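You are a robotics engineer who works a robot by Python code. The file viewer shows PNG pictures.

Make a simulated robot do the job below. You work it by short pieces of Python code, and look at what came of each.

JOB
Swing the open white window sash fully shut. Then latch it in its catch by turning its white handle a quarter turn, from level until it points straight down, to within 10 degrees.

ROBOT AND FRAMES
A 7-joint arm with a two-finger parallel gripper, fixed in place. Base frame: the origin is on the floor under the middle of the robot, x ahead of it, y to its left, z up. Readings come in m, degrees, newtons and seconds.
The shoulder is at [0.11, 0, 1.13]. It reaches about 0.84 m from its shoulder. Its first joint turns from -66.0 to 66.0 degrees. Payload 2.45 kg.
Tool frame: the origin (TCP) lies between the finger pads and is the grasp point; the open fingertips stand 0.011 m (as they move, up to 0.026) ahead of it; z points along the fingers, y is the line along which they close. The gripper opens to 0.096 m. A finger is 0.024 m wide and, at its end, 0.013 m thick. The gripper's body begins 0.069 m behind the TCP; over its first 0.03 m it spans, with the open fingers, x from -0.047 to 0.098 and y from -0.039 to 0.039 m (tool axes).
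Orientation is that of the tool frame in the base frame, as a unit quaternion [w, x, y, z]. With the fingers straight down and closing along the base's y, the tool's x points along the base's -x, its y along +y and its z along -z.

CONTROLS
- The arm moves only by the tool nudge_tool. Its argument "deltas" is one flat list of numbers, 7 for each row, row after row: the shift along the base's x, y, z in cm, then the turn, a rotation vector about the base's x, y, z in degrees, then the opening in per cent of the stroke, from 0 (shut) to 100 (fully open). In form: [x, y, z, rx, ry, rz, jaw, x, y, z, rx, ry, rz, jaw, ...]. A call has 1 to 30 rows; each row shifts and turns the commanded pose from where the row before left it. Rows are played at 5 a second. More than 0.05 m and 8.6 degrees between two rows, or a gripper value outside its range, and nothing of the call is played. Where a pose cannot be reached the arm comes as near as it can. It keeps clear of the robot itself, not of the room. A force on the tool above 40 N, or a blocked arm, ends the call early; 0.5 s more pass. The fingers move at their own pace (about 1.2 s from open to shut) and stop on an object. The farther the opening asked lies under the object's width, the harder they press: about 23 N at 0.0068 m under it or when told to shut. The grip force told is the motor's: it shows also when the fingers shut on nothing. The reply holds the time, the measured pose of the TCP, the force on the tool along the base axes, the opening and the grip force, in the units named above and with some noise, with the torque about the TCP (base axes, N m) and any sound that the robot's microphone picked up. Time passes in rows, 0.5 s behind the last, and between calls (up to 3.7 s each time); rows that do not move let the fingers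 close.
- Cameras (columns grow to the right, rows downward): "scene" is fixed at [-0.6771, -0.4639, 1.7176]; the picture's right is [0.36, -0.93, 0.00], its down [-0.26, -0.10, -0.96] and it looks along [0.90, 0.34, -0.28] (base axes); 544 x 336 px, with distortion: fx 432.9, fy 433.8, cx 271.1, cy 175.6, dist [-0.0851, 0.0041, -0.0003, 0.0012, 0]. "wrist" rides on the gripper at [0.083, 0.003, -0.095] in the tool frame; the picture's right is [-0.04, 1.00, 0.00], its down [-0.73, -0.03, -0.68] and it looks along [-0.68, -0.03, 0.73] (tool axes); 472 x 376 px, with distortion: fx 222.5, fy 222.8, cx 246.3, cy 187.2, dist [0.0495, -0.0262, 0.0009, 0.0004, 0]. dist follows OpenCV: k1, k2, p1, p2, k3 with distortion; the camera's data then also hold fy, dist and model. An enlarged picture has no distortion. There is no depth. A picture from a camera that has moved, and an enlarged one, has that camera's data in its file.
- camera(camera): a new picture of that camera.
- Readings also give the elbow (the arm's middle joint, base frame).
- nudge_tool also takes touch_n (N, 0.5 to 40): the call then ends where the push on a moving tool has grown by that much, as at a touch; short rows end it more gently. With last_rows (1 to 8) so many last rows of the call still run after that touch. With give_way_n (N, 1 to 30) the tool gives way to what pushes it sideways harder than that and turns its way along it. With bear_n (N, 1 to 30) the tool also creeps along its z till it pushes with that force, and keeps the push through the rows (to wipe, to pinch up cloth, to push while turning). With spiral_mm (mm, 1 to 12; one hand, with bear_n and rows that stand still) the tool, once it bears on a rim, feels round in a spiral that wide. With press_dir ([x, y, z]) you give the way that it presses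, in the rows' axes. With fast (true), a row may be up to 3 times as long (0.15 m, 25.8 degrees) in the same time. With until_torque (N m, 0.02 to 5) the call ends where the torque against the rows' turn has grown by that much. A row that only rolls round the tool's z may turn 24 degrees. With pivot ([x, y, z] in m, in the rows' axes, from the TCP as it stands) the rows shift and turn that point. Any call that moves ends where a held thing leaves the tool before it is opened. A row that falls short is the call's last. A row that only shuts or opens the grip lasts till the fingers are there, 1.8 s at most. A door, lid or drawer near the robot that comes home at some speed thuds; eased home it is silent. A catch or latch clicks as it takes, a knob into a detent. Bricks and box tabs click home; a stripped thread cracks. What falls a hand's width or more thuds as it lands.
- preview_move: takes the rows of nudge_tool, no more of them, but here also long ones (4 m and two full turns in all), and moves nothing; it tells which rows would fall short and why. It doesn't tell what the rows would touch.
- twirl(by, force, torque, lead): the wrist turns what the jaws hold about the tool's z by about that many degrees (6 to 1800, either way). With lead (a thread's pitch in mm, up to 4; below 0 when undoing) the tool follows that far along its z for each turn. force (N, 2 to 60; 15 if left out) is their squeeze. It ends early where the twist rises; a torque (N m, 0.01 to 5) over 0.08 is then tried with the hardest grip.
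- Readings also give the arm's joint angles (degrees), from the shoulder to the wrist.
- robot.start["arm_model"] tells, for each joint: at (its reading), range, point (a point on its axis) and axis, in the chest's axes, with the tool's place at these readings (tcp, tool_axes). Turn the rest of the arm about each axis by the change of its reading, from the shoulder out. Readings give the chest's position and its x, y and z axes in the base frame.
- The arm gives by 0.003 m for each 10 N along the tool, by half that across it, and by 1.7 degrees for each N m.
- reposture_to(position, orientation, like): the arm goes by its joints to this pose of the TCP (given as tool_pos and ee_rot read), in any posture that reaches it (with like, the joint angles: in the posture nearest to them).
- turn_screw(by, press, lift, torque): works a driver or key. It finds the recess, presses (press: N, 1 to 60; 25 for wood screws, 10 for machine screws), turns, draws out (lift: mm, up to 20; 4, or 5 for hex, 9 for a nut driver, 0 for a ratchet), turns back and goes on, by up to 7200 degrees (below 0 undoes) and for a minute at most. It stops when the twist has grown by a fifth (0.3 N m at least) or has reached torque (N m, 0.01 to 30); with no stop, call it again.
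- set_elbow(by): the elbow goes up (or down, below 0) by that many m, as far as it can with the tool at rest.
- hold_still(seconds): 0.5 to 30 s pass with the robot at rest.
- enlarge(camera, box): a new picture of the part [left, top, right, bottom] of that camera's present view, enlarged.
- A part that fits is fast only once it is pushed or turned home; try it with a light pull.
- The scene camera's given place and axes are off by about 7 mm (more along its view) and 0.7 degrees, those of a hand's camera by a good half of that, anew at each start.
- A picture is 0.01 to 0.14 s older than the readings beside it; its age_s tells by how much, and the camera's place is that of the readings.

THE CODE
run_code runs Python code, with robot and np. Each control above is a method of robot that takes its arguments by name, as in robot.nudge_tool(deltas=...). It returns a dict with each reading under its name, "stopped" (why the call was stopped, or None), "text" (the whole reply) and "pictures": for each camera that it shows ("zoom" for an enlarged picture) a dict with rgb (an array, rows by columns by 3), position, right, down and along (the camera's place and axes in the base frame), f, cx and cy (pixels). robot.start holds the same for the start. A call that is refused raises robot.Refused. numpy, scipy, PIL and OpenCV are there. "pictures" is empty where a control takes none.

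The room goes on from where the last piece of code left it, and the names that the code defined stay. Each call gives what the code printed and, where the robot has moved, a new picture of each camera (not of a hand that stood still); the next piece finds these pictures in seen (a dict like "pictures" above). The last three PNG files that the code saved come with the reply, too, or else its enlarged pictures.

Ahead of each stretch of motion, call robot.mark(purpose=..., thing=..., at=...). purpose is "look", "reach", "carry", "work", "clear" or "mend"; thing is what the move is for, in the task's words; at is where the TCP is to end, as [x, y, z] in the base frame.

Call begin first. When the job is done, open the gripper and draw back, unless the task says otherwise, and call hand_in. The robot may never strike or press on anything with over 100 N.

Request:
begin()

```text
The code runs in /workdir/runs/start0.
time_s: 0.0
tool_pos: [0.5715, -0.0055, 1.2135]
ee_rot: [-0.001, 0.0, 1.0, 0.0]
contact_force: [0.1, -0.7, -0.3]
torque: [0.01, -0.01, -0.03]
grip_width: 0.096
finger_force: 0.1
joint angles: [0.4, 25.3, -0.3, 66.1, 0.1, 88.6, -0.7]
elbow: [0.2728, -0.001, 1.4118]
chest position: [0.109, 0.0009, 1.13]
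chest axes: [[1.0, 0.0, 0.0], [0.0, 1.0, 0.0], [0.0, 0.0, 1.0]]
at 0 s; pictures: scene, wrist
```

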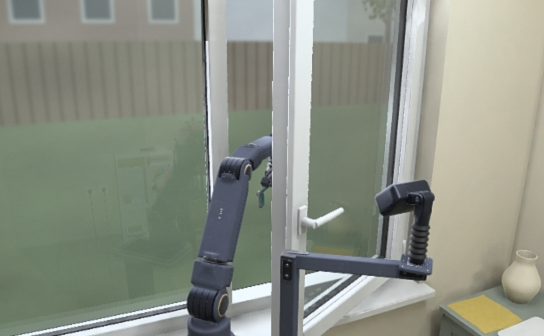

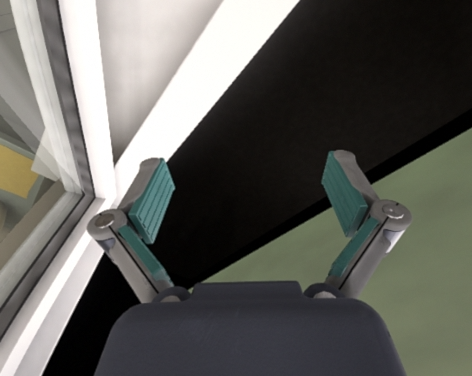

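```python
import json
from PIL import Image
s=robot.start
for k,v in s.items():
    if k!='pictures': print(k,v)
for c,p in s['pictures'].items():
    print(c,{k:v for k,v in p.items() if k!='rgb'})
Image.fromarray(s['pictures']['scene']['rgb']).resize((1632,1008),Image.LANCZOS).save('scene0.png')
Image.fromarray(s['pictures']['wrist']['rgb']).resize((1416,1128),Image.LANCZOS).save('wrist0.png')
```

```text
stopped None
text time_s: 0.0
tool_pos: [0.5715, -0.0055, 1.2135]
ee_rot: [-0.001, 0.0, 1.0, 0.0]
contact_force: [0.1, -0.7, -0.3]
torque: [0.01, -0.01, -0.03]
grip_width: 0.096
finger_force: 0.1
joint angles: [0.4, 25.3, -0.3, 66.1, 0.1, 88.6, -0.7]
elbow: [0.2728, -0.001, 1.4118]
chest position: [0.109, 0.0009, 1.13]
chest axes: [[1.0, 0.0, 0.0], [0.0, 1.0, 0.0], [0.0, 0.0, 1.0]]
time_s 0.0
tool_pos [0.5715, -0.0055, 1.2135]
ee_rot [-0.001, 0.0, 1.0, 0.0]
contact_force [0.1, -0.7, -0.3]
torque [0.01, -0.01, -0.03]
grip_width 0.096
finger_force 0.1
joint angles [0.4, 25.3, -0.3, 66.1, 0.1, 88.6, -0.7]
elbow [0.2728, -0.001, 1.4118]
chest position [0.109, 0.0009, 1.13]
chest axes [[1.0, 0.0, 0.0], [0.0, 1.0, 0.0], [0.0, 0.0, 1.0]]
arm_model {'at': [0.45, 25.26, -0.25, 66.11, 0.1, 88.63, -0.68], 'range': [[-64.0, 64.0], [-84.0, 118.0], [-147.0, 147.0], [2.0, 147.0], [-164.0, 164.0], [-115.0, 115.0], [-172.0, 172.0]], 'point': [[0.0, 0.0, -0.116], [0.0, 0.0, 0.0], [0.0413, -0.0003, 0.0875], [0.1627, -0.0014, 0.2797], [0.2585, -0.0025, 0.3052], [0.4608, -0.0049, 0.3004], [0.4608, -0.0049, 0.2354]], 'axis': [[0.0, 0.0, -1.0], [0.0078, 1.0, 0.0], [0.4266, -0.0033, 0.9044], [0.0118, 0.9999, -0.0019], [0.9996, -0.0119, -0.0238], [0.0119, 0.9999, -0.0001], [0.0001, -0.0001, -1.0]], 'slides': [False, False, False, False, False, False, False], 'tcp': [0.4609, -0.0049, 0.0838],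 'tool_axes': [[-1.0, -0.0001, -0.0001], [-0.0001, 1.0, -0.0001], [0.0001, -0.0001, -1.0]]}
scene {'position': array([-0.6771, -0.4639,  1.7176]), 'right': array([ 0.3578, -0.9338,  0.    ]), 'down': array([-0.2569, -0.0984, -0.9614]), 'along': array([ 0.8978,  0.344 , -0.2751]), 'f': 432.9, 'cx': 271.1, 'cy': 175.6, 'fy': 433.8, 'dist': array([-0.0851,  0.0041, -0.0003,  0.0012,  0.    ]), 'model': 'radial', 'age_s': 0.038}
wrist {'position': array([ 4.8780e-01, -1.0000e-03,  1.3081e+00]), 'right': array([ 4.030e-02,  9.992e-01, -2.000e-04]), 'down': array([ 0.7328, -0.0294,  0.6797]), 'along': array([ 0.6792, -0.0275, -0.7334]), 'f': 222.5, 'cx': 246.3, 'cy': 187.2, 'fy': 222.8, 'dist': array([ 0.0495, -0.0262,  0.0009,  0.0004,  0.    ]), 'model': 'radial', 'age_s': 0.032}
at 0 s; pictures: scene0.png, wrist0.png
```

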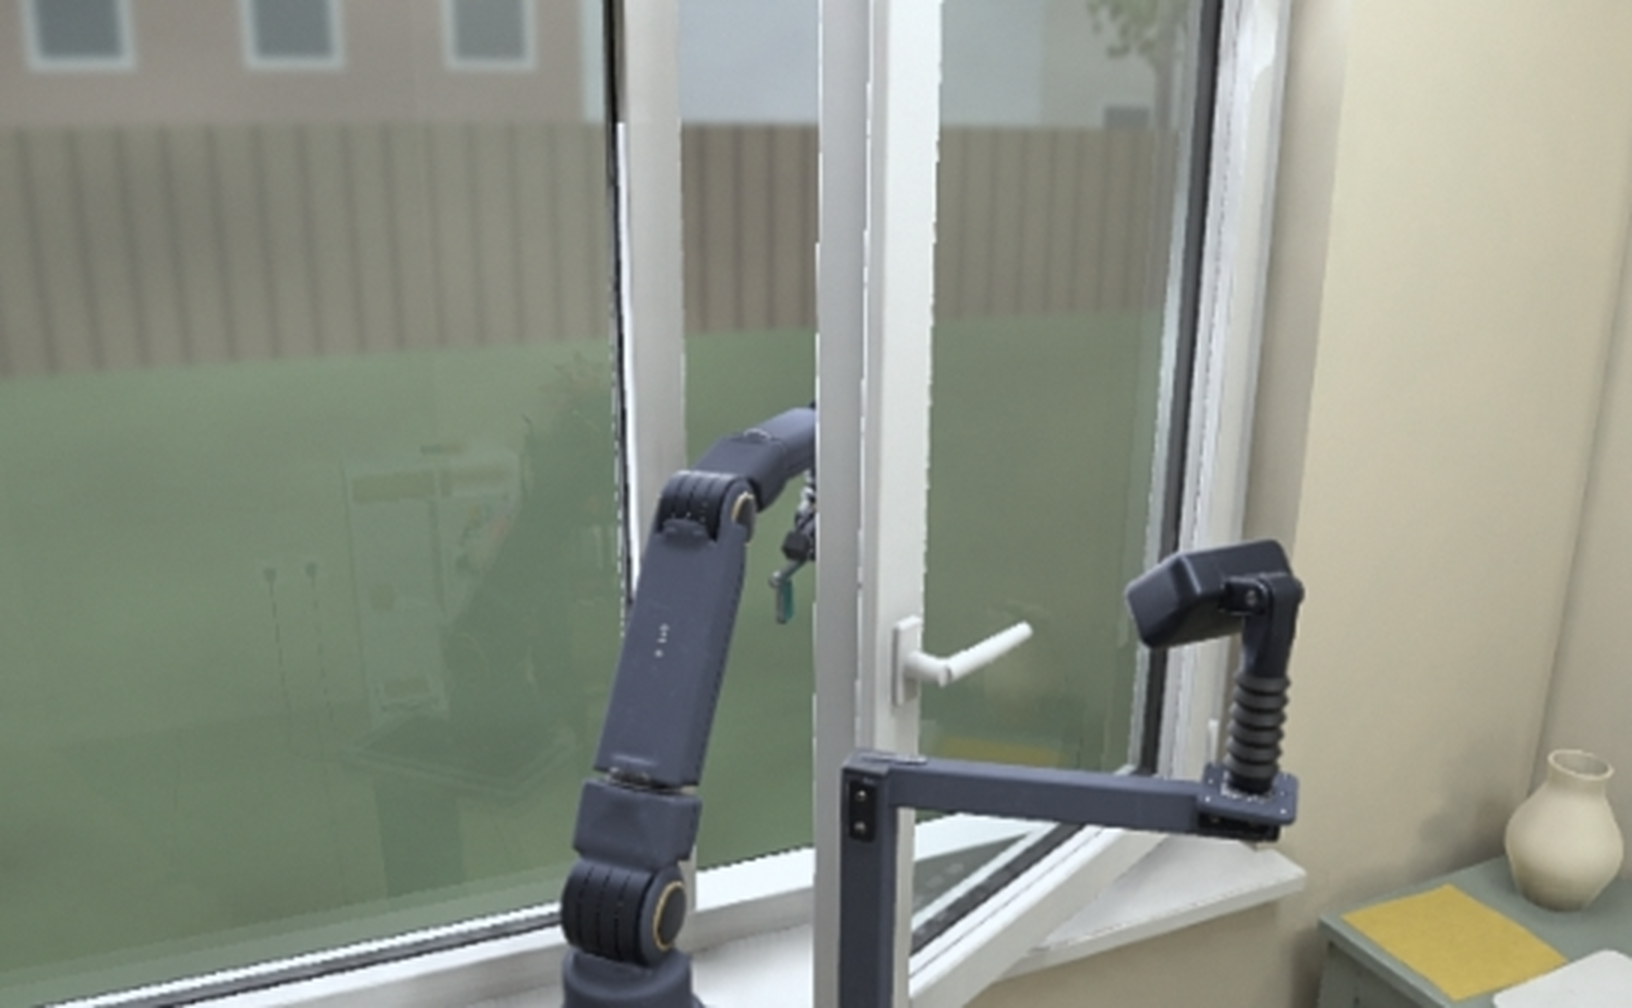

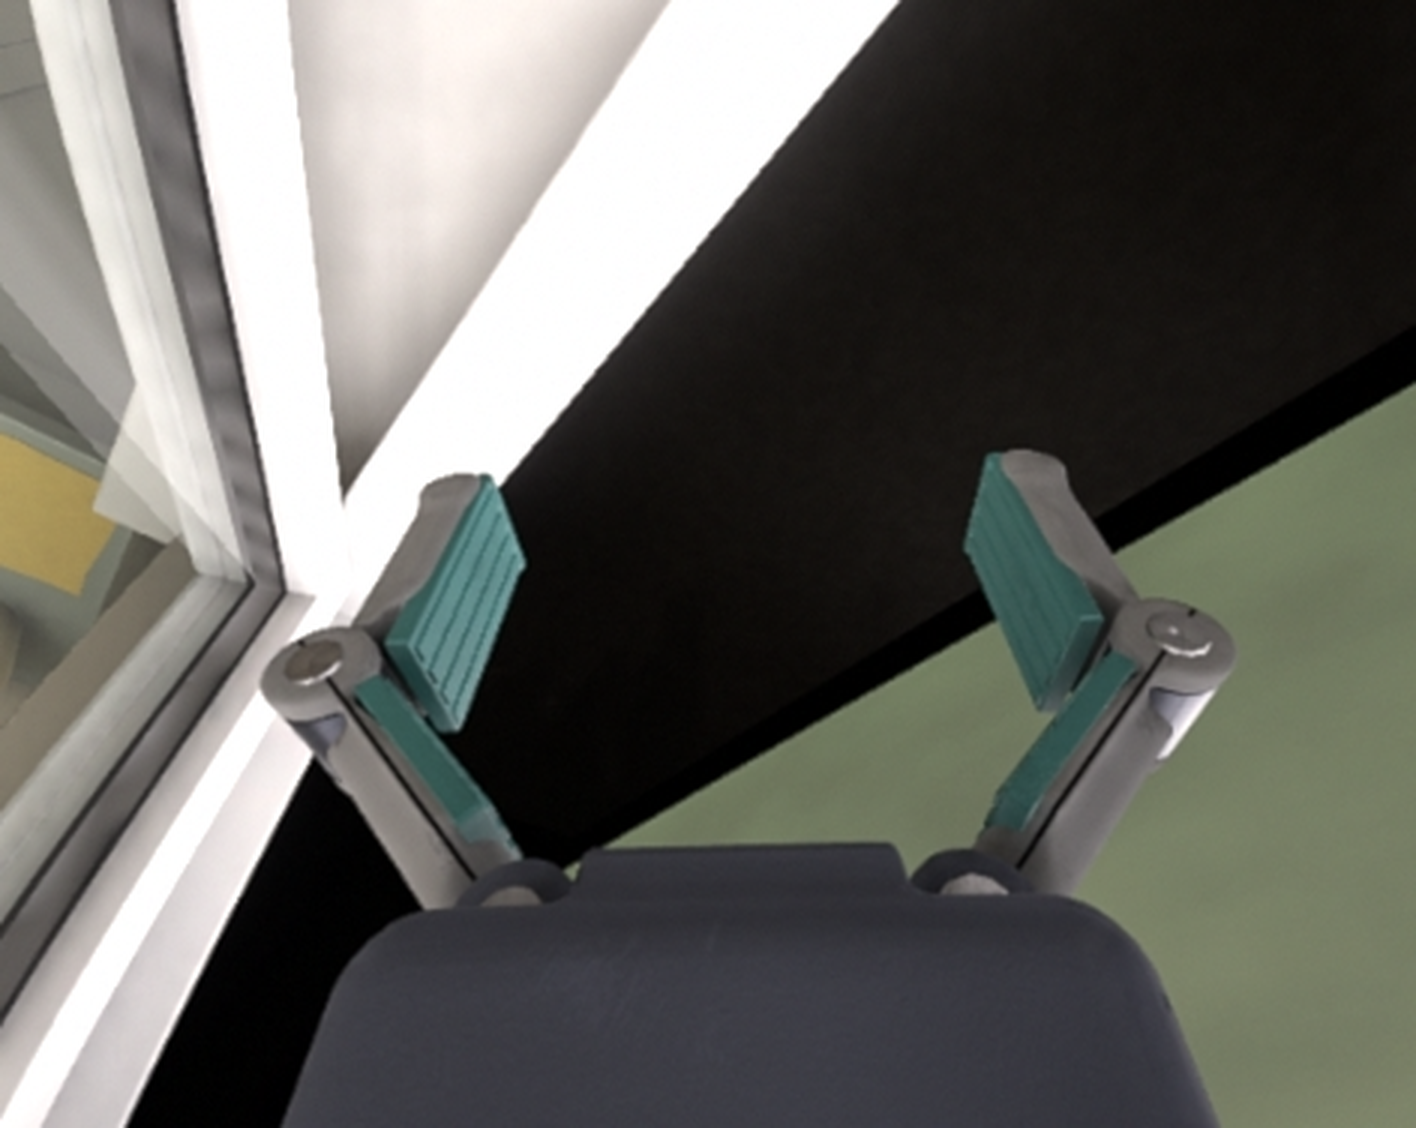

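```python
Z={}
def zoom(name,cam,box):
    r=robot.enlarge(camera=cam,box=box)
    p=r['pictures']['zoom']; Z[name]=p
    print(name,p['rgb'].shape,{k:v for k,v in p.items() if k!='rgb'})
    im=Image.fromarray(p['rgb']); im=im.resize((im.width*2,im.height*2),Image.LANCZOS); im.save(name+'.png')
    return p
zoom('h','scene',[260,180,370,260])
zoom('sill','scene',[290,220,450,336])
zoom('left','scene',[130,220,310,336])
```

```text
h (333, 544, 3) {'position': array([-0.6771, -0.4639,  1.7176]), 'right': array([ 0.3578, -0.9338,  0.    ]), 'down': array([-0.2569, -0.0984, -0.9614]), 'along': array([ 0.8978,  0.344 , -0.2751]), 'f': 1790.8, 'cx': 89.0, 'cy': -18.2, 'age_s': 0.038}
sill (333, 544, 3) {'position': array([-0.6771, -0.4639,  1.7176]), 'right': array([ 0.3578, -0.9338,  0.    ]), 'down': array([-0.2569, -0.0984, -0.9614]), 'along': array([ 0.8978,  0.344 , -0.2751]), 'f': 1199.2, 'cx': -8.7, 'cy': -122.9, 'age_s': 0.038}
left (333, 544, 3) {'position': array([-0.6771, -0.4639,  1.7176]), 'right': array([ 0.3578, -0.9338,  0.    ]), 'down': array([-0.2569, -0.0984, -0.9614]), 'along': array([ 0.8978,  0.344 , -0.2751]), 'f': 1206.4, 'cx': 418.4, 'cy': -123.6, 'age_s': 0.038}
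at 0 s; pictures: h.png, sill.png, left.png
```

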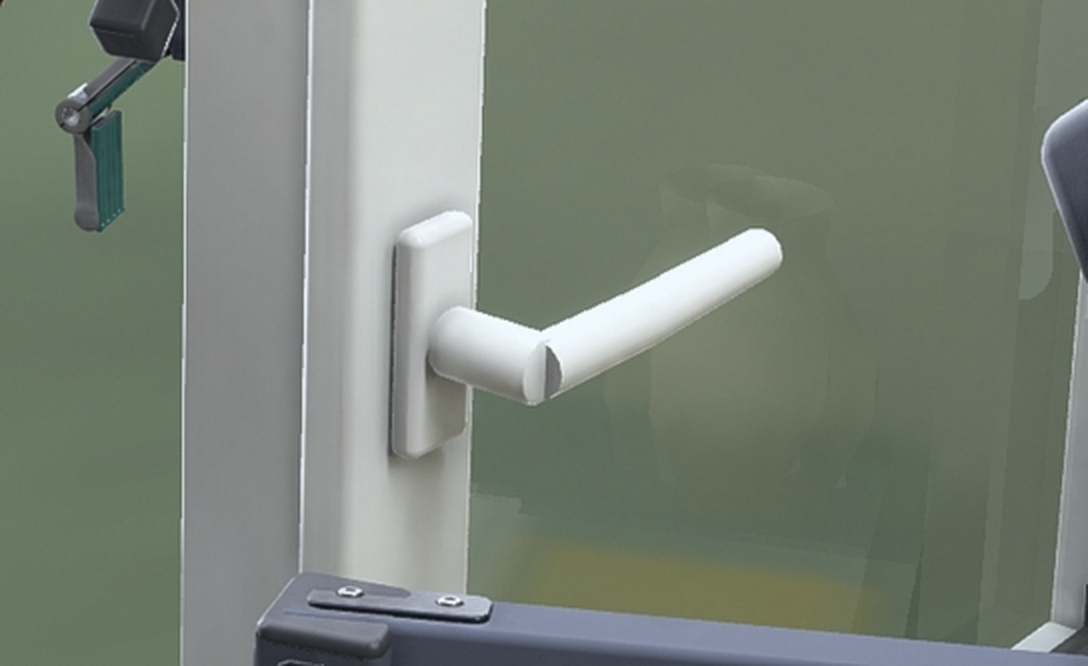

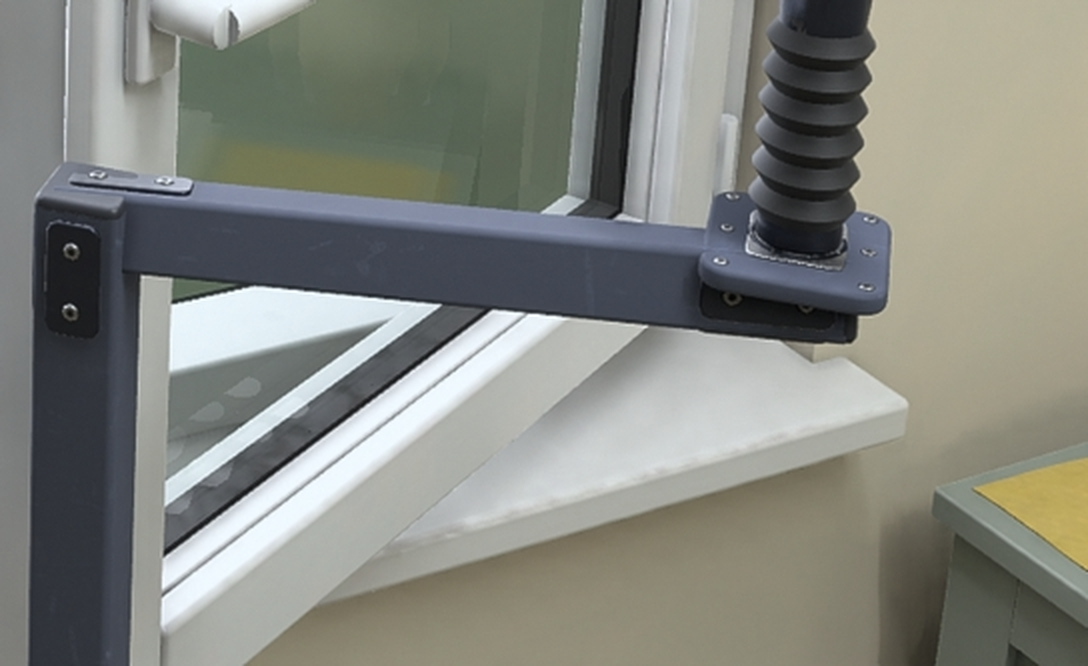

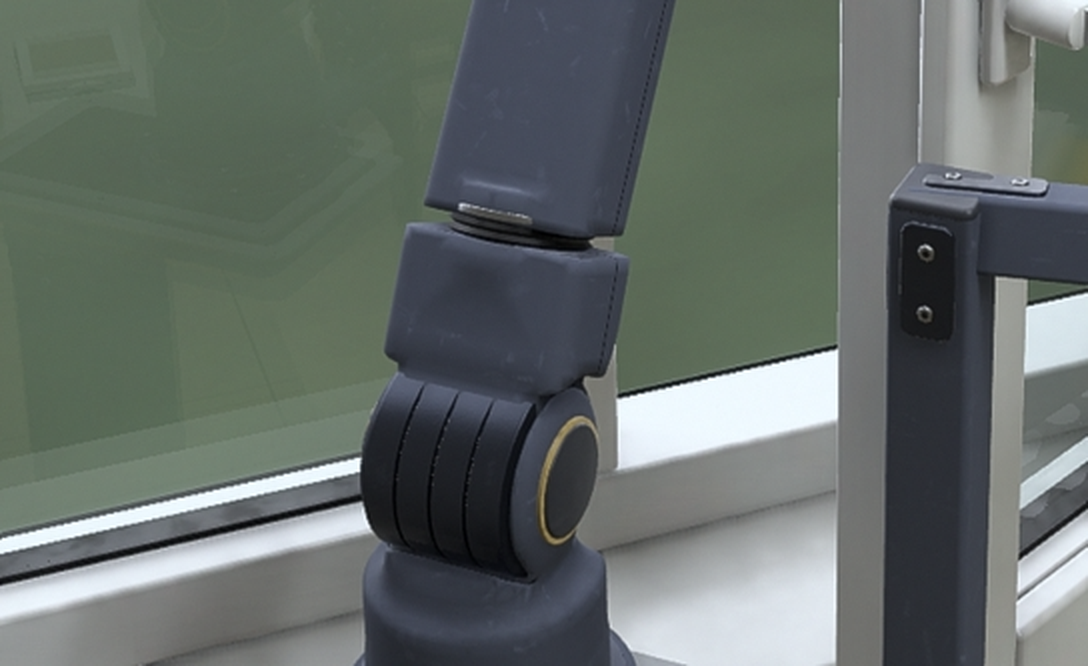

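```python
zoom('w1','wrist',[0,100,160,260])
zoom('w2','wrist',[0,0,240,190])
zoom('top','scene',[180,0,450,170])
```

```text
w1 (376, 472, 3) {'position': array([ 4.8780e-01, -1.0000e-03,  1.3081e+00]), 'right': array([ 4.030e-02,  9.992e-01, -2.000e-04]), 'down': array([ 0.7328, -0.0294,  0.6797]), 'along': array([ 0.6792, -0.0275, -0.7334]), 'f': 529.9, 'cx': 591.5, 'cy': 205.1, 'age_s': 0.032}
w2 (376, 472, 3) {'position': array([ 4.8780e-01, -1.0000e-03,  1.3081e+00]), 'right': array([ 4.030e-02,  9.992e-01, -2.000e-04]), 'down': array([ 0.7328, -0.0294,  0.6797]), 'along': array([ 0.6792, -0.0275, -0.7334]), 'f': 434.5, 'cx': 484.0, 'cy': 369.4, 'age_s': 0.032}
top (333, 544, 3) {'position': array([-0.6771, -0.4639,  1.7176]), 'right': array([ 0.3578, -0.9338,  0.    ]), 'down': array([-0.2569, -0.0984, -0.9614]), 'along': array([ 0.8978,  0.344 , -0.2751]), 'f': 824.9, 'cx': 185.2, 'cy': 343.4, 'age_s': 0.038}
at 0 s; pictures: w1.png, w2.png, top.png
```

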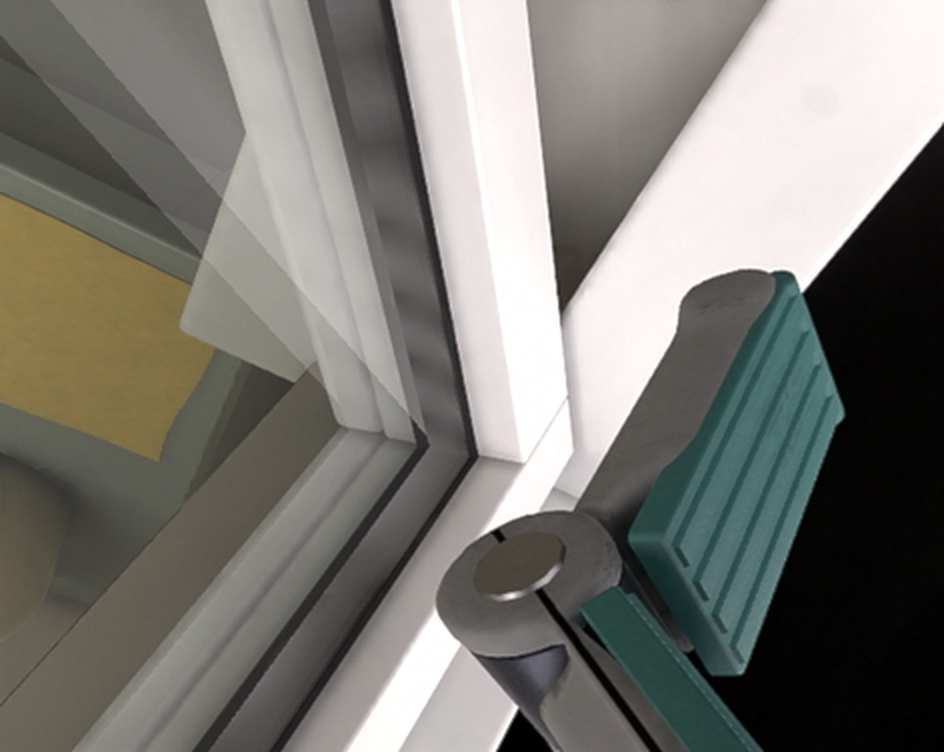

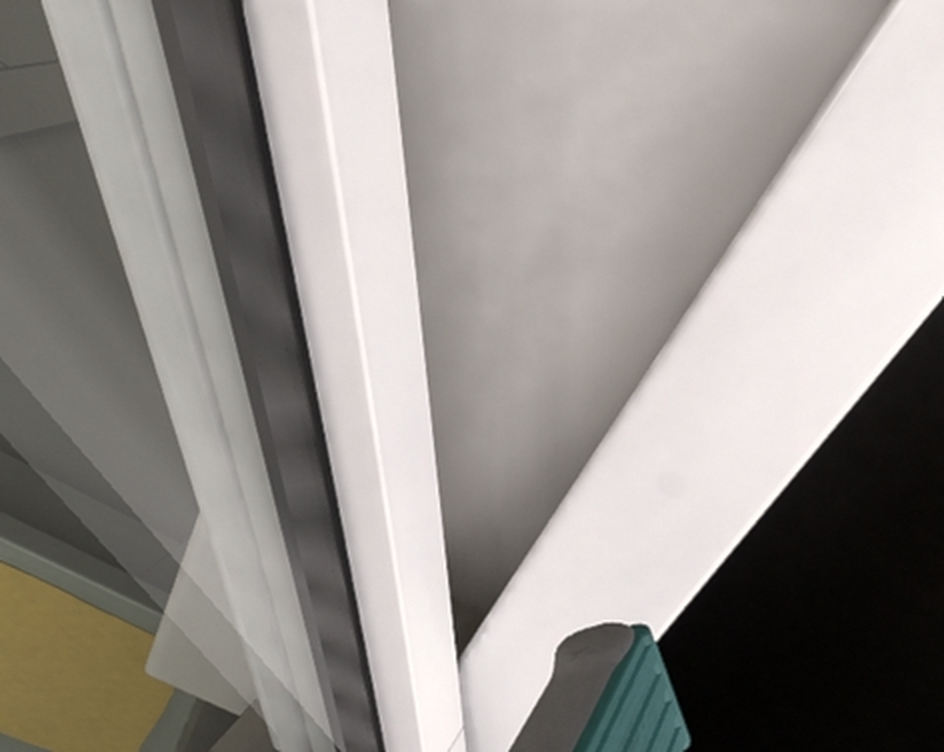

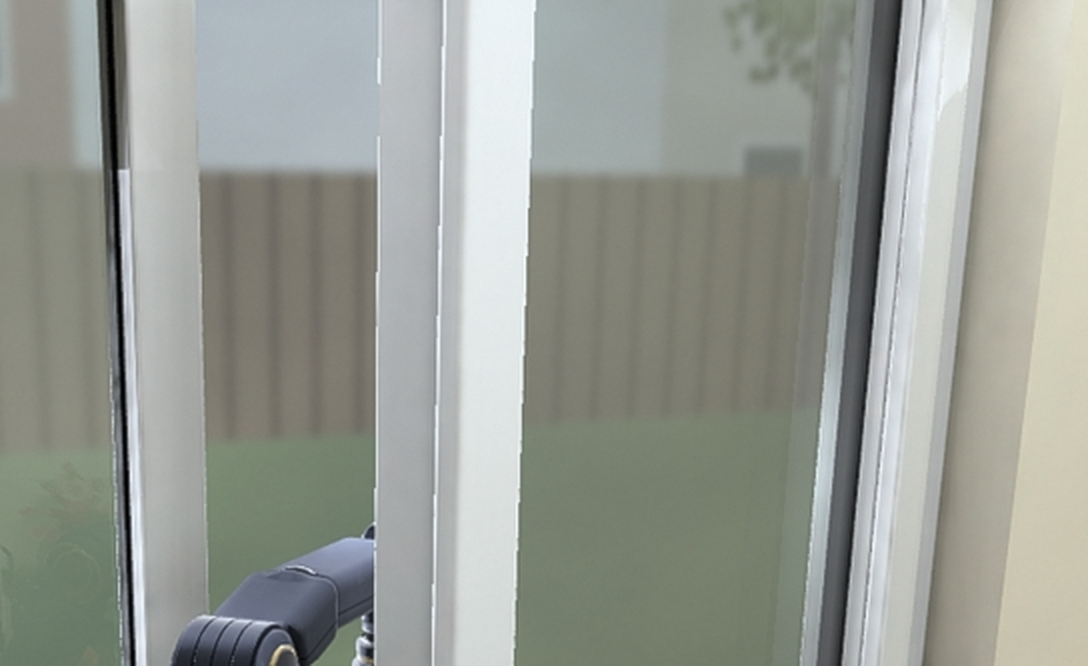

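```python
import cv2
np.set_printoptions(precision=4,suppress=True)
def ray(p,u,v,sc=1):
    u=(u+0.5)/sc-0.5; v=(v+0.5)/sc-0.5
    if 'dist' in p and p.get('dist') is not None:
        K=np.array([[p['f'],0,p['cx']],[0,p.get('fy',p['f']),p['cy']],[0,0,1]])
        x,y=cv2.undistortPoints(np.array([[[u,v]]],float),K,np.array(p['dist'],float))[0,0]
    else:
        x=(u-p['cx'])/p['f']; y=(v-p['cy'])/p['f']
    d=np.array(p['along'])+x*np.array(p['right'])+y*np.array(p['down'])
    return np.array(p['position']),d/np.linalg.norm(d)
def tri(*rays):
    A=np.zeros((3,3));b=np.zeros(3)
    for o,d in rays:
        M=np.eye(3)-np.outer(d,d);A+=M;b+=M@o
    X=np.linalg.solve(A,b)
    return X,[float(np.linalg.norm(np.cross(X-o,d))) for o,d in rays]
def atz(r,z):
    o,d=r; return o+d*(z-o[2])/d[2]
def proj(p,X,sc=1):
    v=np.array(X)-p['position']; c=np.array([v@p['right'],v@p['down'],v@p['along']])
    if 'dist' in p:
        K=np.array([[p['f'],0,p['cx']],[0,p.get('fy',p['f']),p['cy']],[0,0,1]])
        uv=cv2.projectPoints(c[None],np.zeros(3),np.zeros(3),K,np.array(p['dist'],float))[0][0,0]
    else: uv=np.array([p['cx']+p['f']*c[0]/c[2],p['cy']+p['f']*c[1]/c[2]])
    return (uv+0.5)*sc-0.5
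S0=s['pictures']['scene'];W0=s['pictures']['wrist']
print('sill corner',tri(ray(Z['sill'],908,402,2),ray(Z['w1'],180,328,2)))
print('paper',tri(ray(S0,1452,884,3),ray(Z['w1'],160,460,2)))
print('gasket',tri(ray(Z['sill'],620,213,2),ray(Z['w1'],415,441,2)))
print('sill/reveal',tri(ray(Z['sill'],813,360,2),ray(Z['w1'],316,362,2)),tri(ray(Z['sill'],846,357,2),ray(Z['w1'],294,383,2)))
for z in [0.88,0.9,0.92,0.95]:
    a=atz(ray(Z['w2'],897,0,2),z);b=atz(ray(Z['w2'],460,655,2),z);print(z,'frame in',a,b,np.degrees(np.arctan2(*(b-a)[1::-1])))
    a=atz(ray(Z['w2'],943,297,2),z);b=atz(ray(Z['w2'],660,642,2),z);print(z,'frame out',a,b,np.degrees(np.arctan2(*(b-a)[1::-1])))
    a=atz(ray(Z['left'],620,398,2),z);b=atz(ray(Z['left'],836,349,2),z);print(z,'S frame out',a,b,np.degrees(np.arctan2(*(b-a)[1::-1])))
    a=atz(ray(Z['w2'],243,0,2),z);b=atz(ray(Z['w1'],475,457,2),z);print(z,'sash gasket out',a,b,np.degrees(np.arctan2(*(b-a)[1::-1])))
    a=atz(ray(Z['sill'],165,555,2),z);b=atz(ray(Z['sill'],490,310,2),z);print(z,'S sash gasket in',a,b,np.degrees(np.arctan2(*(b-a)[1::-1])))
    a=atz(ray(Z['sill'],320,604,2),z);b=atz(ray(Z['sill'],905,433,2),z);print(z,'S sill',a,b,np.degrees(np.arctan2(*(b-a)[1::-1])))
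```

```text
sill corner (array([ 0.8051, -0.5267,  0.8904]), [0.006954827273611915, 0.006954827273611762])
paper (array([ 0.9741, -0.7153,  0.8129]), [0.008414730444797932, 0.008414730444797904])
gasket (array([ 0.7909, -0.3404,  0.9958]), [0.007964434704934836, 0.007964434704934678])
sill/reveal (array([ 0.8269, -0.4668,  0.8955]), [0.007939970109636922, 0.007939970109637113]) (array([ 0.8408, -0.4873,  0.8948]), [0.007521325538895198, 0.007521325538895306])
0.88 frame in [ 0.5049 -0.0286  0.88  ] [ 0.8009 -0.3274  0.88  ] -45.266113486144995
0.88 frame out [ 0.6088 -0.0176  0.88  ] [ 0.7961 -0.2014  0.88  ] -44.465597107117425
0.88 S frame out [0.5777 0.1687 0.88  ] [0.6863 0.0595 0.88  ] -45.152285670133296
0.88 sash gasket out [ 0.495  -0.2741  0.88  ] [ 0.9042 -0.425   0.88  ] -20.238934975076013
0.88 S sash gasket in [ 0.5025 -0.1261  0.88  ] [ 0.861  -0.2554  0.88  ] -19.842140876998698
0.88 S sill [ 0.4892 -0.2217  0.88  ] [ 0.797  -0.5294  0.88  ] -44.985466614123546
0.9 frame in [ 0.5041 -0.0274  0.9   ] [ 0.7863 -0.3121  0.9   ] -45.266113486144995
0.9 frame out [ 0.6031 -0.0168  0.9   ] [ 0.7817 -0.192   0.9   ] -44.46559710711742
0.9 S frame out [0.5477 0.1536 0.9   ] [0.6538 0.047  0.9   ] -45.152285670133246
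0.9 sash gasket out [ 0.4947 -0.2614  0.9   ] [ 0.8847 -0.4052  0.9   ] -20.23893497507602
0.9 S sash gasket in [ 0.4743 -0.1341  0.9   ] [ 0.8243 -0.2604  0.9   ] -19.842140876998695
0.9 S sill [ 0.4613 -0.2275  0.9   ] [ 0.7618 -0.5278  0.9   ] -44.98546661412355
0.92 frame in [ 0.5033 -0.0261  0.92  ] [ 0.7716 -0.2969  0.92  ] -45.26611348614499
0.92 frame out [ 0.5975 -0.0161  0.92  ] [ 0.7673 -0.1827  0.92  ] -44.46559710711744
0.92 S frame out [0.5177 0.1385 0.92  ] [0.6212 0.0345 0.92  ] -45.15228567013321
0.92 sash gasket out [ 0.4943 -0.2486  0.92  ] [ 0.8653 -0.3853  0.92  ] -20.238934975076027
0.92 S sash gasket in [ 0.4462 -0.1422  0.92  ] [ 0.7876 -0.2654  0.92  ] -19.8421408769987
0.92 S sill [ 0.4335 -0.2333  0.92  ] [ 0.7266 -0.5263  0.92  ] -44.98546661412355
0.95 frame in [ 0.5021 -0.0241  0.95  ] [ 0.7497 -0.274   0.95  ] -45.266113486145
0.95 frame out [ 0.589  -0.0149  0.95  ] [ 0.7457 -0.1686  0.95  ] -44.46559710711744
0.95 S frame out [0.4728 0.1159 0.95  ] [0.5724 0.0157 0.95  ] -45.15228567013324
0.95 sash gasket out [ 0.4938 -0.2295  0.95  ] [ 0.8361 -0.3556  0.95  ] -20.238934975076027
0.95 S sash gasket in [ 0.4039 -0.1543  0.95  ] [ 0.7325 -0.2729  0.95  ] -19.842140876998688
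0.95 S sill [ 0.3917 -0.2419  0.95  ] [ 0.6738 -0.5239  0.95  ] -44.98546661412355
at 0 s; pictures: none, as the robot has not moved
```

```python
tcp=np.array(s['tool_pos'])
print('finger',proj(Z['h'],tcp+[-0.012,0.048,-0.011],2),proj(Z['h'],tcp+[0.012,0.048,-0.011],2))
print('shoulder',proj(Z['left'],[0.11,0,1.13],2),proj(Z['left'],[0.11,-0.05,1.13],2))
print('elbow',proj(Z['top'],s['elbow'],2))
print('wrist fingers',[proj(W0,tcp+[a,b,-0.011],3) for a in (-0.012,0.012) for b in (-0.048,0.048)])
zoom('arm','scene',[190,110,320,230])
zoom('hinge','scene',[360,200,440,290])
zoom('head','scene',[350,160,450,290])
```

```text
finger [102.1005 284.8206] [124.4827 264.793 ]
shoulder [481.525  497.5578] [586.9326 521.969 ]
elbow [231.8617 693.9484]
wrist fingers [array([478.8921, 469.3666]), array([989.5353, 452.1483]), array([513.4356, 562.1837]), array([964.8829, 548.7448])]
arm (333, 544, 3) {'position': array([-0.6771, -0.4639,  1.7176]), 'right': array([ 0.3578, -0.9338,  0.    ]), 'down': array([-0.2569, -0.0984, -0.9614]), 'along': array([ 0.8978,  0.344 , -0.2751]), 'f': 1197.4, 'cx': 317.0, 'cy': 181.9, 'age_s': 0.038}
hinge (333, 544, 3) {'position': array([-0.6771, -0.4639,  1.7176]), 'right': array([ 0.3578, -0.9338,  0.    ]), 'down': array([-0.2569, -0.0984, -0.9614]), 'along': array([ 0.8978,  0.344 , -0.2751]), 'f': 1566.3, 'cx': -200.6, 'cy': -88.4, 'age_s': 0.038}
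head (333, 544, 3) {'position': array([-0.6771, -0.4639,  1.7176]), 'right': array([ 0.3578, -0.9338,  0.    ]), 'down': array([-0.2569, -0.0984, -0.9614]), 'along': array([ 0.8978,  0.344 , -0.2751]), 'f': 1089.0, 'cx': -57.1, 'cy': 39.5, 'age_s': 0.038}
at 0 s; pictures: arm.png, hinge.png, head.png
```

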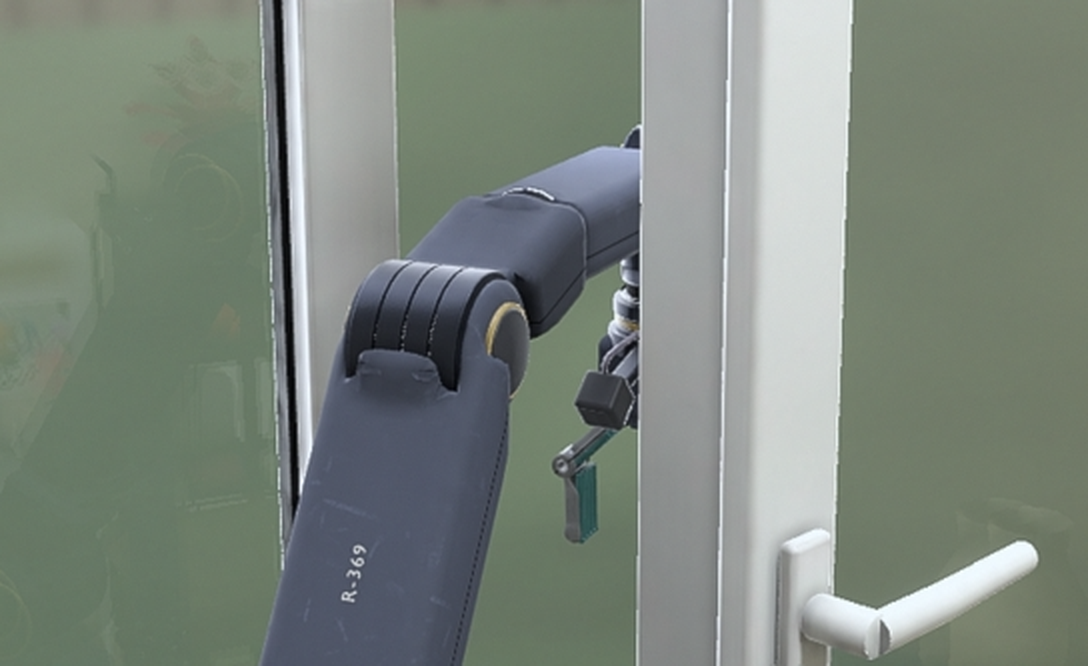

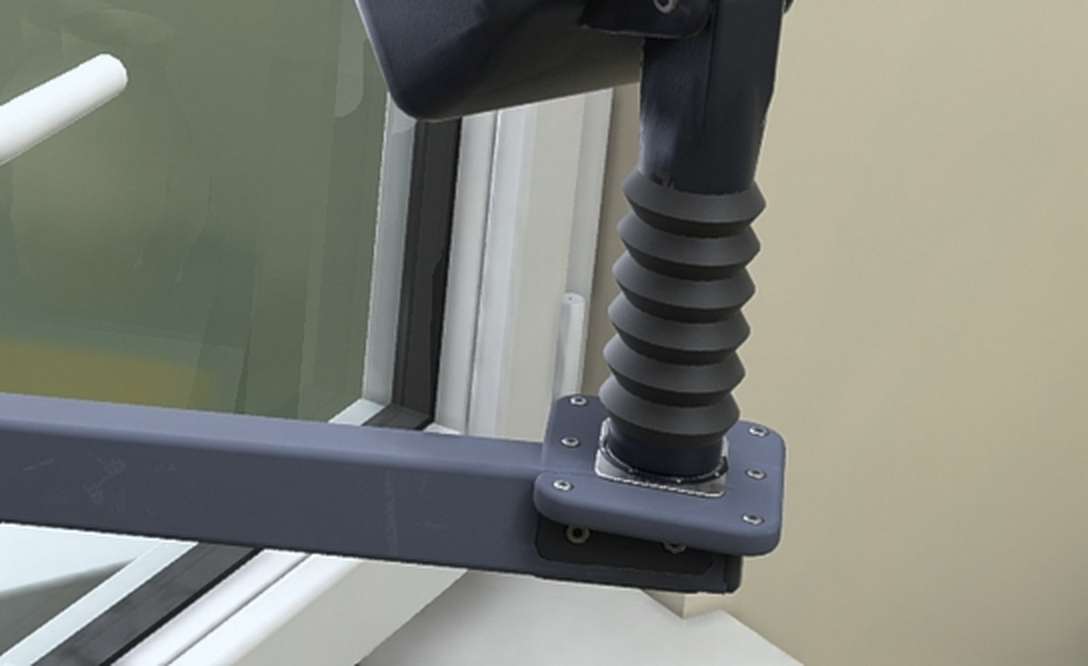

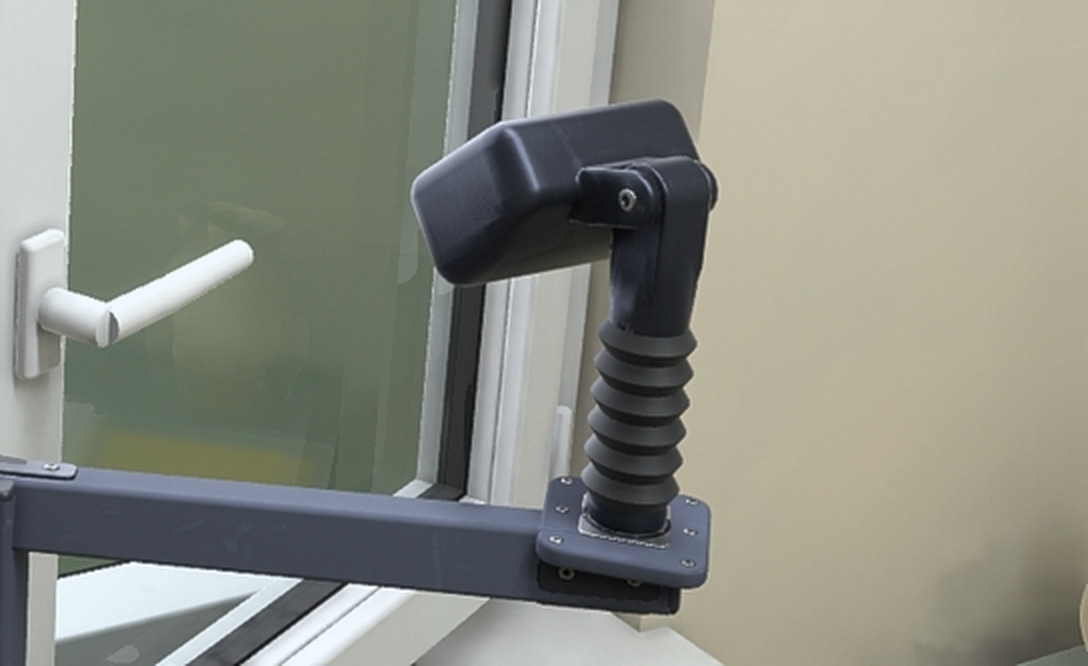

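```python
from scipy.spatial.transform import Rotation as Rot
from scipy.optimize import least_squares
print('elbow',proj(Z['arm'],s['elbow'],2),proj(Z['arm'],np.array(s['elbow'])+[0,-0.035,0],2))
def corr(p,x):
    R0=np.array([p['right'],p['down'],p['along']]).T
    R=R0@Rot.from_rotvec(x[:3]).as_matrix()
    q=dict(p); q['right'],q['down'],q['along']=R.T; q['position']=np.array(p['position'])+R0@x[3:6]
    return q
pairs=[(('sill',908,402),('w1',180,328)),(('sill',813,360),('w1',316,362)),(('sill',846,357),('w1',294,383))]
def res(x):
    xs,xw=x[:6],x[6:12]; r=[]
    r+=list(xs[:3]/np.radians(0.5))+list(xs[3:]/0.006)+list(xw[:3]/np.radians(0.3))+list(xw[3:]/0.003)
    h=corr(Z['h'],xs)
    r+=list((proj(h,tcp+[-0.012,0.048,-0.011],2)-[99,231])/5)+list((proj(h,tcp+[0.012,0.048,-0.011],2)-[123,212])/5)
    r+=list((proj(corr(Z['left'],xs),[0.11,x[12],1.13],2)-[570,480])/4)
    r+=list((proj(corr(Z['arm'],xs),[0.2725,x[13],1.411],2)-[508,350])/5)
    r+=[(x[12]+0.045)/0.01,(x[13]+0.035)/0.01]
    w=corr(W0,xw)
    for (a,b),uv in zip([(a,b) for a in (-0.012,0.012) for b in (-0.048,0.048)],[(490,478),(990,455),(525,563),(966,547)]):
        r+=list((proj(w,tcp+[a,b,-0.011],3)-uv)/6)
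    for a,b in pairs:
        X,e=tri(ray(corr(Z[a[0]],xs),a[1],a[2],2),ray(corr(Z[b[0]],xw),b[1],b[2],2)); r.append(e[0]/0.001)
    # verticals
    for (n1,u1,v1),(n2,u2,v2) in [(('top',378,0),('left',836,660)),(('top',195,0),('left',617,460)),(('top',992,0),('hinge',587,385))]:
        d1=ray(corr(Z[n1],xs),u1,v1,2)[1];d2=ray(corr(Z[n2],xs),u2,v2,2)[1]
        r.append((np.arctan2(d1[1],d1[0])-np.arctan2(d2[1],d2[0]))/0.0015)
    return np.array(r)
sol=least_squares(res,np.r_[np.zeros(12),-0.045,-0.035]); xs=sol.x[:6];xw=sol.x[6:12]
print(np.degrees(xs[:3]),xs[3:],np.degrees(xw[:3]),xw[3:],sol.x[12:]);print(sol.fun)
def R_(n,u,v): 
    return ray(corr(Z[n],xw if n.startswith('w') else xs),u,v,2)
for a,b in pairs: print(tri(R_(*a),R_(*b)))
print('inner bead corner',tri(R_('hinge',468,437),R_('w1',338,427)))
print('gasket in',tri(R_('hinge',435,423),R_('w1',414,443)))
print('gasket out',tri(R_('hinge',390,404),R_('w1',477,457)))
print('outer corner',tri(R_('hinge',363,398),R_('w1',525,463)))
```

```text
elbow [432.6762 373.9507] [502.6294 381.6654]
[-0.645   0.0183 -0.3213] [-0.0001  0.004   0.0007] [-0.015  -0.0485  0.0848] [-0.0011 -0.0004 -0.0024] [-0.0441 -0.039 ]
[-1.2899  0.0367 -0.6426 -0.019   0.6739  0.1236 -0.0501 -0.1617  0.2826
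 -0.3512 -0.122  -0.7972  0.1287  0.5624 -0.1758  0.4166  0.0887 -0.3049
 -0.0426 -0.4804  0.0905 -0.3961 -0.0364 -0.7936  0.1523  0.0954 -0.3867
  0.1687  0.1158  0.5289  0.2997  0.4296  0.0843  0.0512 -0.8873  0.8889]
(array([ 0.8056, -0.5356,  0.8775]), [0.00029971727490648464, 0.0002997172749062345])
(array([ 0.8287, -0.4757,  0.8813]), [0.00042964834087952223, 0.00042964834087948835])
(array([ 0.8424, -0.4961,  0.881 ]), [8.427395045485699e-05, 8.427395045446627e-05])
inner bead corner (array([ 0.7768, -0.368 ,  0.9872]), [0.0018064992657552267, 0.0018064992657549743])
gasket in (array([ 0.7951, -0.3497,  0.981 ]), [0.0002394553450880873, 0.00023945534508806814])
gasket out (array([ 0.8042, -0.3261,  0.9822]), [0.0002937529872531519, 0.00029375298725300243])
outer corner (array([ 0.8137, -0.3114,  0.9778]), [0.0007921528098961537, 0.0007921528098961055])
at 0 s; pictures: none, as the robot has not moved
```

```python
def onplane(r,P,n):
    o,d=r; return o+d*((np.array(P)-o)@n)/(d@n)
def ang(a,b): return np.degrees(np.arctan2(*(b-a)[1::-1]))
z=0.982
a=atz(R_('w2',243,0),z);b=atz(R_('w1',475,457),z);print(a,b,ang(a,b))
a=atz(R_('sill',165,555),z);b=atz(R_('sill',490,310),z);print(a,b,ang(a,b))
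a=atz(R_('w2',43,0),z);b=atz(R_('w1',338,427),z);print('w inner edge',a,b,ang(a,b))
a=atz(R_('w2',388,0),z);b=atz(R_('w1',567,395),z);print('w outer edge',a,b,ang(a,b))
th=np.radians(-20); us=np.array([np.cos(th),np.sin(th),0]); ns=np.array([-np.sin(th),np.cos(th),0])
uw=np.array([1,-1,0])/2**.5; nw=np.array([1,1,0])/2**.5
for z in [0.96,0.97,0.98]:
    print(z,'S inner top edge n',atz(R_('sill',165,630),z)@ns,atz(R_('sill',570,320),z)@ns,' W',atz(R_('w2',43,0),z)@ns,atz(R_('w1',338,427),z)@ns,'W outer',atz(R_('w2',388,0),z)@ns,atz(R_('w1',567,395),z)@ns)
print('glass', np.array([0.7951,-0.3497,0])@ns,np.array([0.8042,-0.3261,0])@ns)
for z in [0.92,0.93,0.94,0.95]:
    print(z,'frame out W',atz(R_('w2',943,297),z)@nw,atz(R_('w2',660,642),z)@nw,'S',atz(R_('left',620,398),z)@nw,atz(R_('left',836,349),z)@nw,' in W',atz(R_('w2',897,0),z)@nw,atz(R_('w2',460,655),z)@nw,'S',atz(R_('left',618,470),z)@nw,atz(R_('left',836,418),z)@nw)
print('frame foot',atz(R_('left',604,550),0.88)@nw,atz(R_('left',835,490),0.88)@nw)
for d in [-0.075,-0.085,-0.095]:
    P=ns*d
    pts={k:onplane(R_(*v),P,ns) for k,v in dict(rose_tl=('h',393,238),rose_bl=('h',390,455),edge=('h',345,300),glassedge=('h',478,200),hinge=('hinge',572,297)).items()}
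    print(d,pts)
    c=onplane(R_('h',450,341),ns*(d-0.012),ns); e=atz(R_('h',543,369),c[2]); t=atz(R_('h',768,250),c[2])
    print('  neck',c,'elbow',e,'tip',t,'standoff',d-e@ns,'len',np.linalg.norm(t-e),ang(e,t),ang(e,c))
    print('  outer edge',onplane(R_('h',184,300),ns*(d+0.075),ns))
for d in [0.335,0.345]:
    print('mullion',onplane(R_('arm',398,200),nw*d,nw),onplane(R_('arm',303,200),nw*d,nw),onplane(R_('left',618,470),nw*d,nw))
```

```text
[ 0.4911 -0.2108  0.982 ] [ 0.804  -0.3268  0.982 ] -20.338539069012487
[ 0.3302 -0.1788  0.982 ] [ 0.6357 -0.2901  0.982 ] -20.010382585283253
w inner edge [ 0.4887 -0.2682  0.982 ] [ 0.7837 -0.3763  0.982 ] -20.116525625935687
w outer edge [ 0.4929 -0.1692  0.982 ] [ 0.7697 -0.2704  0.982 ] -20.083715702620168
0.96 S inner top edge n -0.07355554832448781 -0.07977425712381325  W -0.10164104745197064 -0.1023227636918781 W outer -0.0007959423575872802 -0.0012555232988822687
0.97 S inner top edge n -0.08144033799249624 -0.0875765167564181  W -0.09403362398539376 -0.09469584064272925 W outer 0.003926941562110231 0.0034805063198446403
0.98 S inner top edge n -0.08932512766050472 -0.09537877638902291  W -0.08642620051881693 -0.08706891759358051 W outer 0.008649825481807767 0.008216535938571598
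glass -0.05667029353059299 -0.031381164375781936
0.92 frame out W 0.4093730856211098 0.41120127316680205 S 0.423520742205564 0.4234162630839527  in W 0.33552055185874696 0.3331080330503511 S 0.3514328226498526 0.3512247617697772
0.93 frame out W 0.40764795730067693 0.40942922078382926 S 0.40801179691630374 0.40790863446759457  in W 0.3356909954237861 0.3333403986997574 S 0.33683234795995604 0.3366269091168822
0.94 frame out W 0.4059228289802439 0.40765716840085653 S 0.39250285162704385 0.3924010058512364  in W 0.33586143898882526 0.3335727643491637 S 0.32223187327006 0.3220290564639874
0.95 frame out W 0.404197700659811 0.4058851160178839 S 0.37699390633778374 0.3768933772348782  in W 0.3360318825538644 0.3338051299985701 S 0.3076313985801635 0.3074312038110923
frame foot 0.336816573545265 0.3383861898787916
-0.075 {'rose_tl': array([ 0.2574, -0.1735,  1.3392]), 'rose_bl': array([ 0.2584, -0.1739,  1.27  ]), 'edge': array([ 0.2367, -0.1659,  1.3264]), 'glassedge': array([ 0.2964, -0.1877,  1.3395]), 'hinge': array([ 0.8925, -0.4047,  1.0166])}
  neck [ 0.2656 -0.1892  1.3061] elbow [ 0.2555 -0.2203  1.3061] tip [ 0.3739 -0.2607  1.3061] standoff 0.04465885912388967 len 0.1250873944840232 -18.82676692698887 71.99098513442472
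  outer edge [ 0.2773 -0.1009  1.3014]
-0.085 {'rose_tl': array([ 0.2416, -0.1784,  1.3455]), 'rose_bl': array([ 0.2426, -0.1788,  1.2775]), 'edge': array([ 0.2212, -0.171 ,  1.3329]), 'glassedge': array([ 0.28  , -0.1924,  1.3458]), 'hinge': array([ 0.866 , -0.4057,  1.0284])}
  neck [ 0.2493 -0.194   1.3131] elbow [ 0.2394 -0.2245  1.3131] tip [ 0.3558 -0.2642  1.3131] standoff 0.04409643590018304 len 0.12293324527189328 -18.826766926988878 71.99098513442434
  outer edge [ 0.263  -0.1064  1.3076]
-0.095 {'rose_tl': array([ 0.2258, -0.1833,  1.3518]), 'rose_bl': array([ 0.2268, -0.1837,  1.285 ]), 'edge': array([ 0.2058, -0.176 ,  1.3395]), 'glassedge': array([ 0.2635, -0.197 ,  1.3521]), 'hinge': array([ 0.8395, -0.4067,  1.0401])}
  neck [ 0.2331 -0.1987  1.3201] elbow [ 0.2233 -0.2287  1.3201] tip [ 0.3377 -0.2677  1.3201] standoff 0.043534012676476025 len 0.1207790960597635 -18.826766926988903 71.99098513442523
  outer edge [ 0.2487 -0.1118  1.3138]
mullion [0.3967 0.0771 1.4434] [0.3613 0.1125 1.4477] [0.396  0.0778 0.9313]
mullion [0.4061 0.0818 1.441 ] [0.3704 0.1175 1.4454] [0.4054 0.0825 0.9244]
at 0 s; pictures: none, as the robot has not moved
```

```python
am=s['arm_model']; chest=np.array([0.11,0,1.13])
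q0=np.array(am['at']); PT=np.array(am['point'])+chest; AX=np.array(am['axis']); AX/=np.linalg.norm(AX,axis=1)[:,None]
T0=np.array(am['tcp'])+chest; RT0=np.array(am['tool_axes']).T; LIM=np.array(am['range'])
def rodr(a,t):
    K=np.array([[0,-a[2],a[1]],[a[2],0,-a[0]],[-a[1],a[0],0]]); return np.eye(3)+np.sin(t)*K+(1-np.cos(t))*K@K
def fk(q):
    R=np.eye(3);t=np.zeros(3);pts=[];fr=[]
    for i in range(7):
        pts.append(R@PT[i]+t)
        Ri=rodr(AX[i],np.radians(q[i]-q0[i])); t=t+R@(PT[i]-Ri@PT[i]); R=R@Ri; fr.append((R,t))
    return R@T0+t,R@RT0,np.array(pts),fr
print(fk(np.zeros(7))[:3])
print(np.linalg.norm(fk([0,0,0,147,0,0,0])[2][5]-chest))
r=robot.preview_move(deltas=[-20,0,10,0,0,0,100, -20,0,5,0,-30,0,100])
print(r)
for zz in [1.3,1.35,1.4,1.45]:
    a=atz(R_('sill',125,200),zz);b=atz(R_('sill',700,250),zz);print(zz,a,b,ang(a,b),atz(R_('sill',36,200),zz),atz(R_('sill',68,162),zz))
```

```text
(array([ 0.1099, -0.    ,  1.9665]), array([[ 1.    ,  0.0001, -0.0001],
       [-0.0001,  1.    , -0.    ],
       [ 0.0001,  0.    ,  1.    ]]), array([[ 0.11  ,  0.    ,  1.014 ],
       [ 0.11  ,  0.    ,  1.13  ],
       [ 0.11  ,  0.    ,  1.2268],
       [ 0.1378, -0.    ,  1.4524],
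       [ 0.11  , -0.    ,  1.5476],
       [ 0.11  , -0.    ,  1.7499],
       [ 0.11  , -0.    ,  1.8149]]))
0.23062674097471778
{'stopped': None, 'text': 'every row is in reach', 'every row is in reach': '', 'pictures': {}}
1.3 [ 0.096  -0.2254  1.3   ] [ 0.1351 -0.4285  1.3   ] -79.09311679888724 [ 0.0838 -0.1946  1.3   ] [ 0.118  -0.1954  1.3   ]
1.35 [ 0.0025 -0.2542  1.35  ] [ 0.0369 -0.4328  1.35  ] -79.0931167988873 [-0.0083 -0.2272  1.35  ] [ 0.0218 -0.2278  1.35  ]
1.4 [-0.0911 -0.2831  1.4   ] [-0.0614 -0.437   1.4   ] -79.09311679888727 [-0.1003 -0.2598  1.4   ] [-0.0744 -0.2603  1.4   ]
1.45 [-0.1846 -0.3119  1.45  ] [-0.1597 -0.4413  1.45  ] -79.09311679888728 [-0.1924 -0.2923  1.45  ] [-0.1706 -0.2928  1.45  ]
at 0 s; pictures: scene, wrist
```

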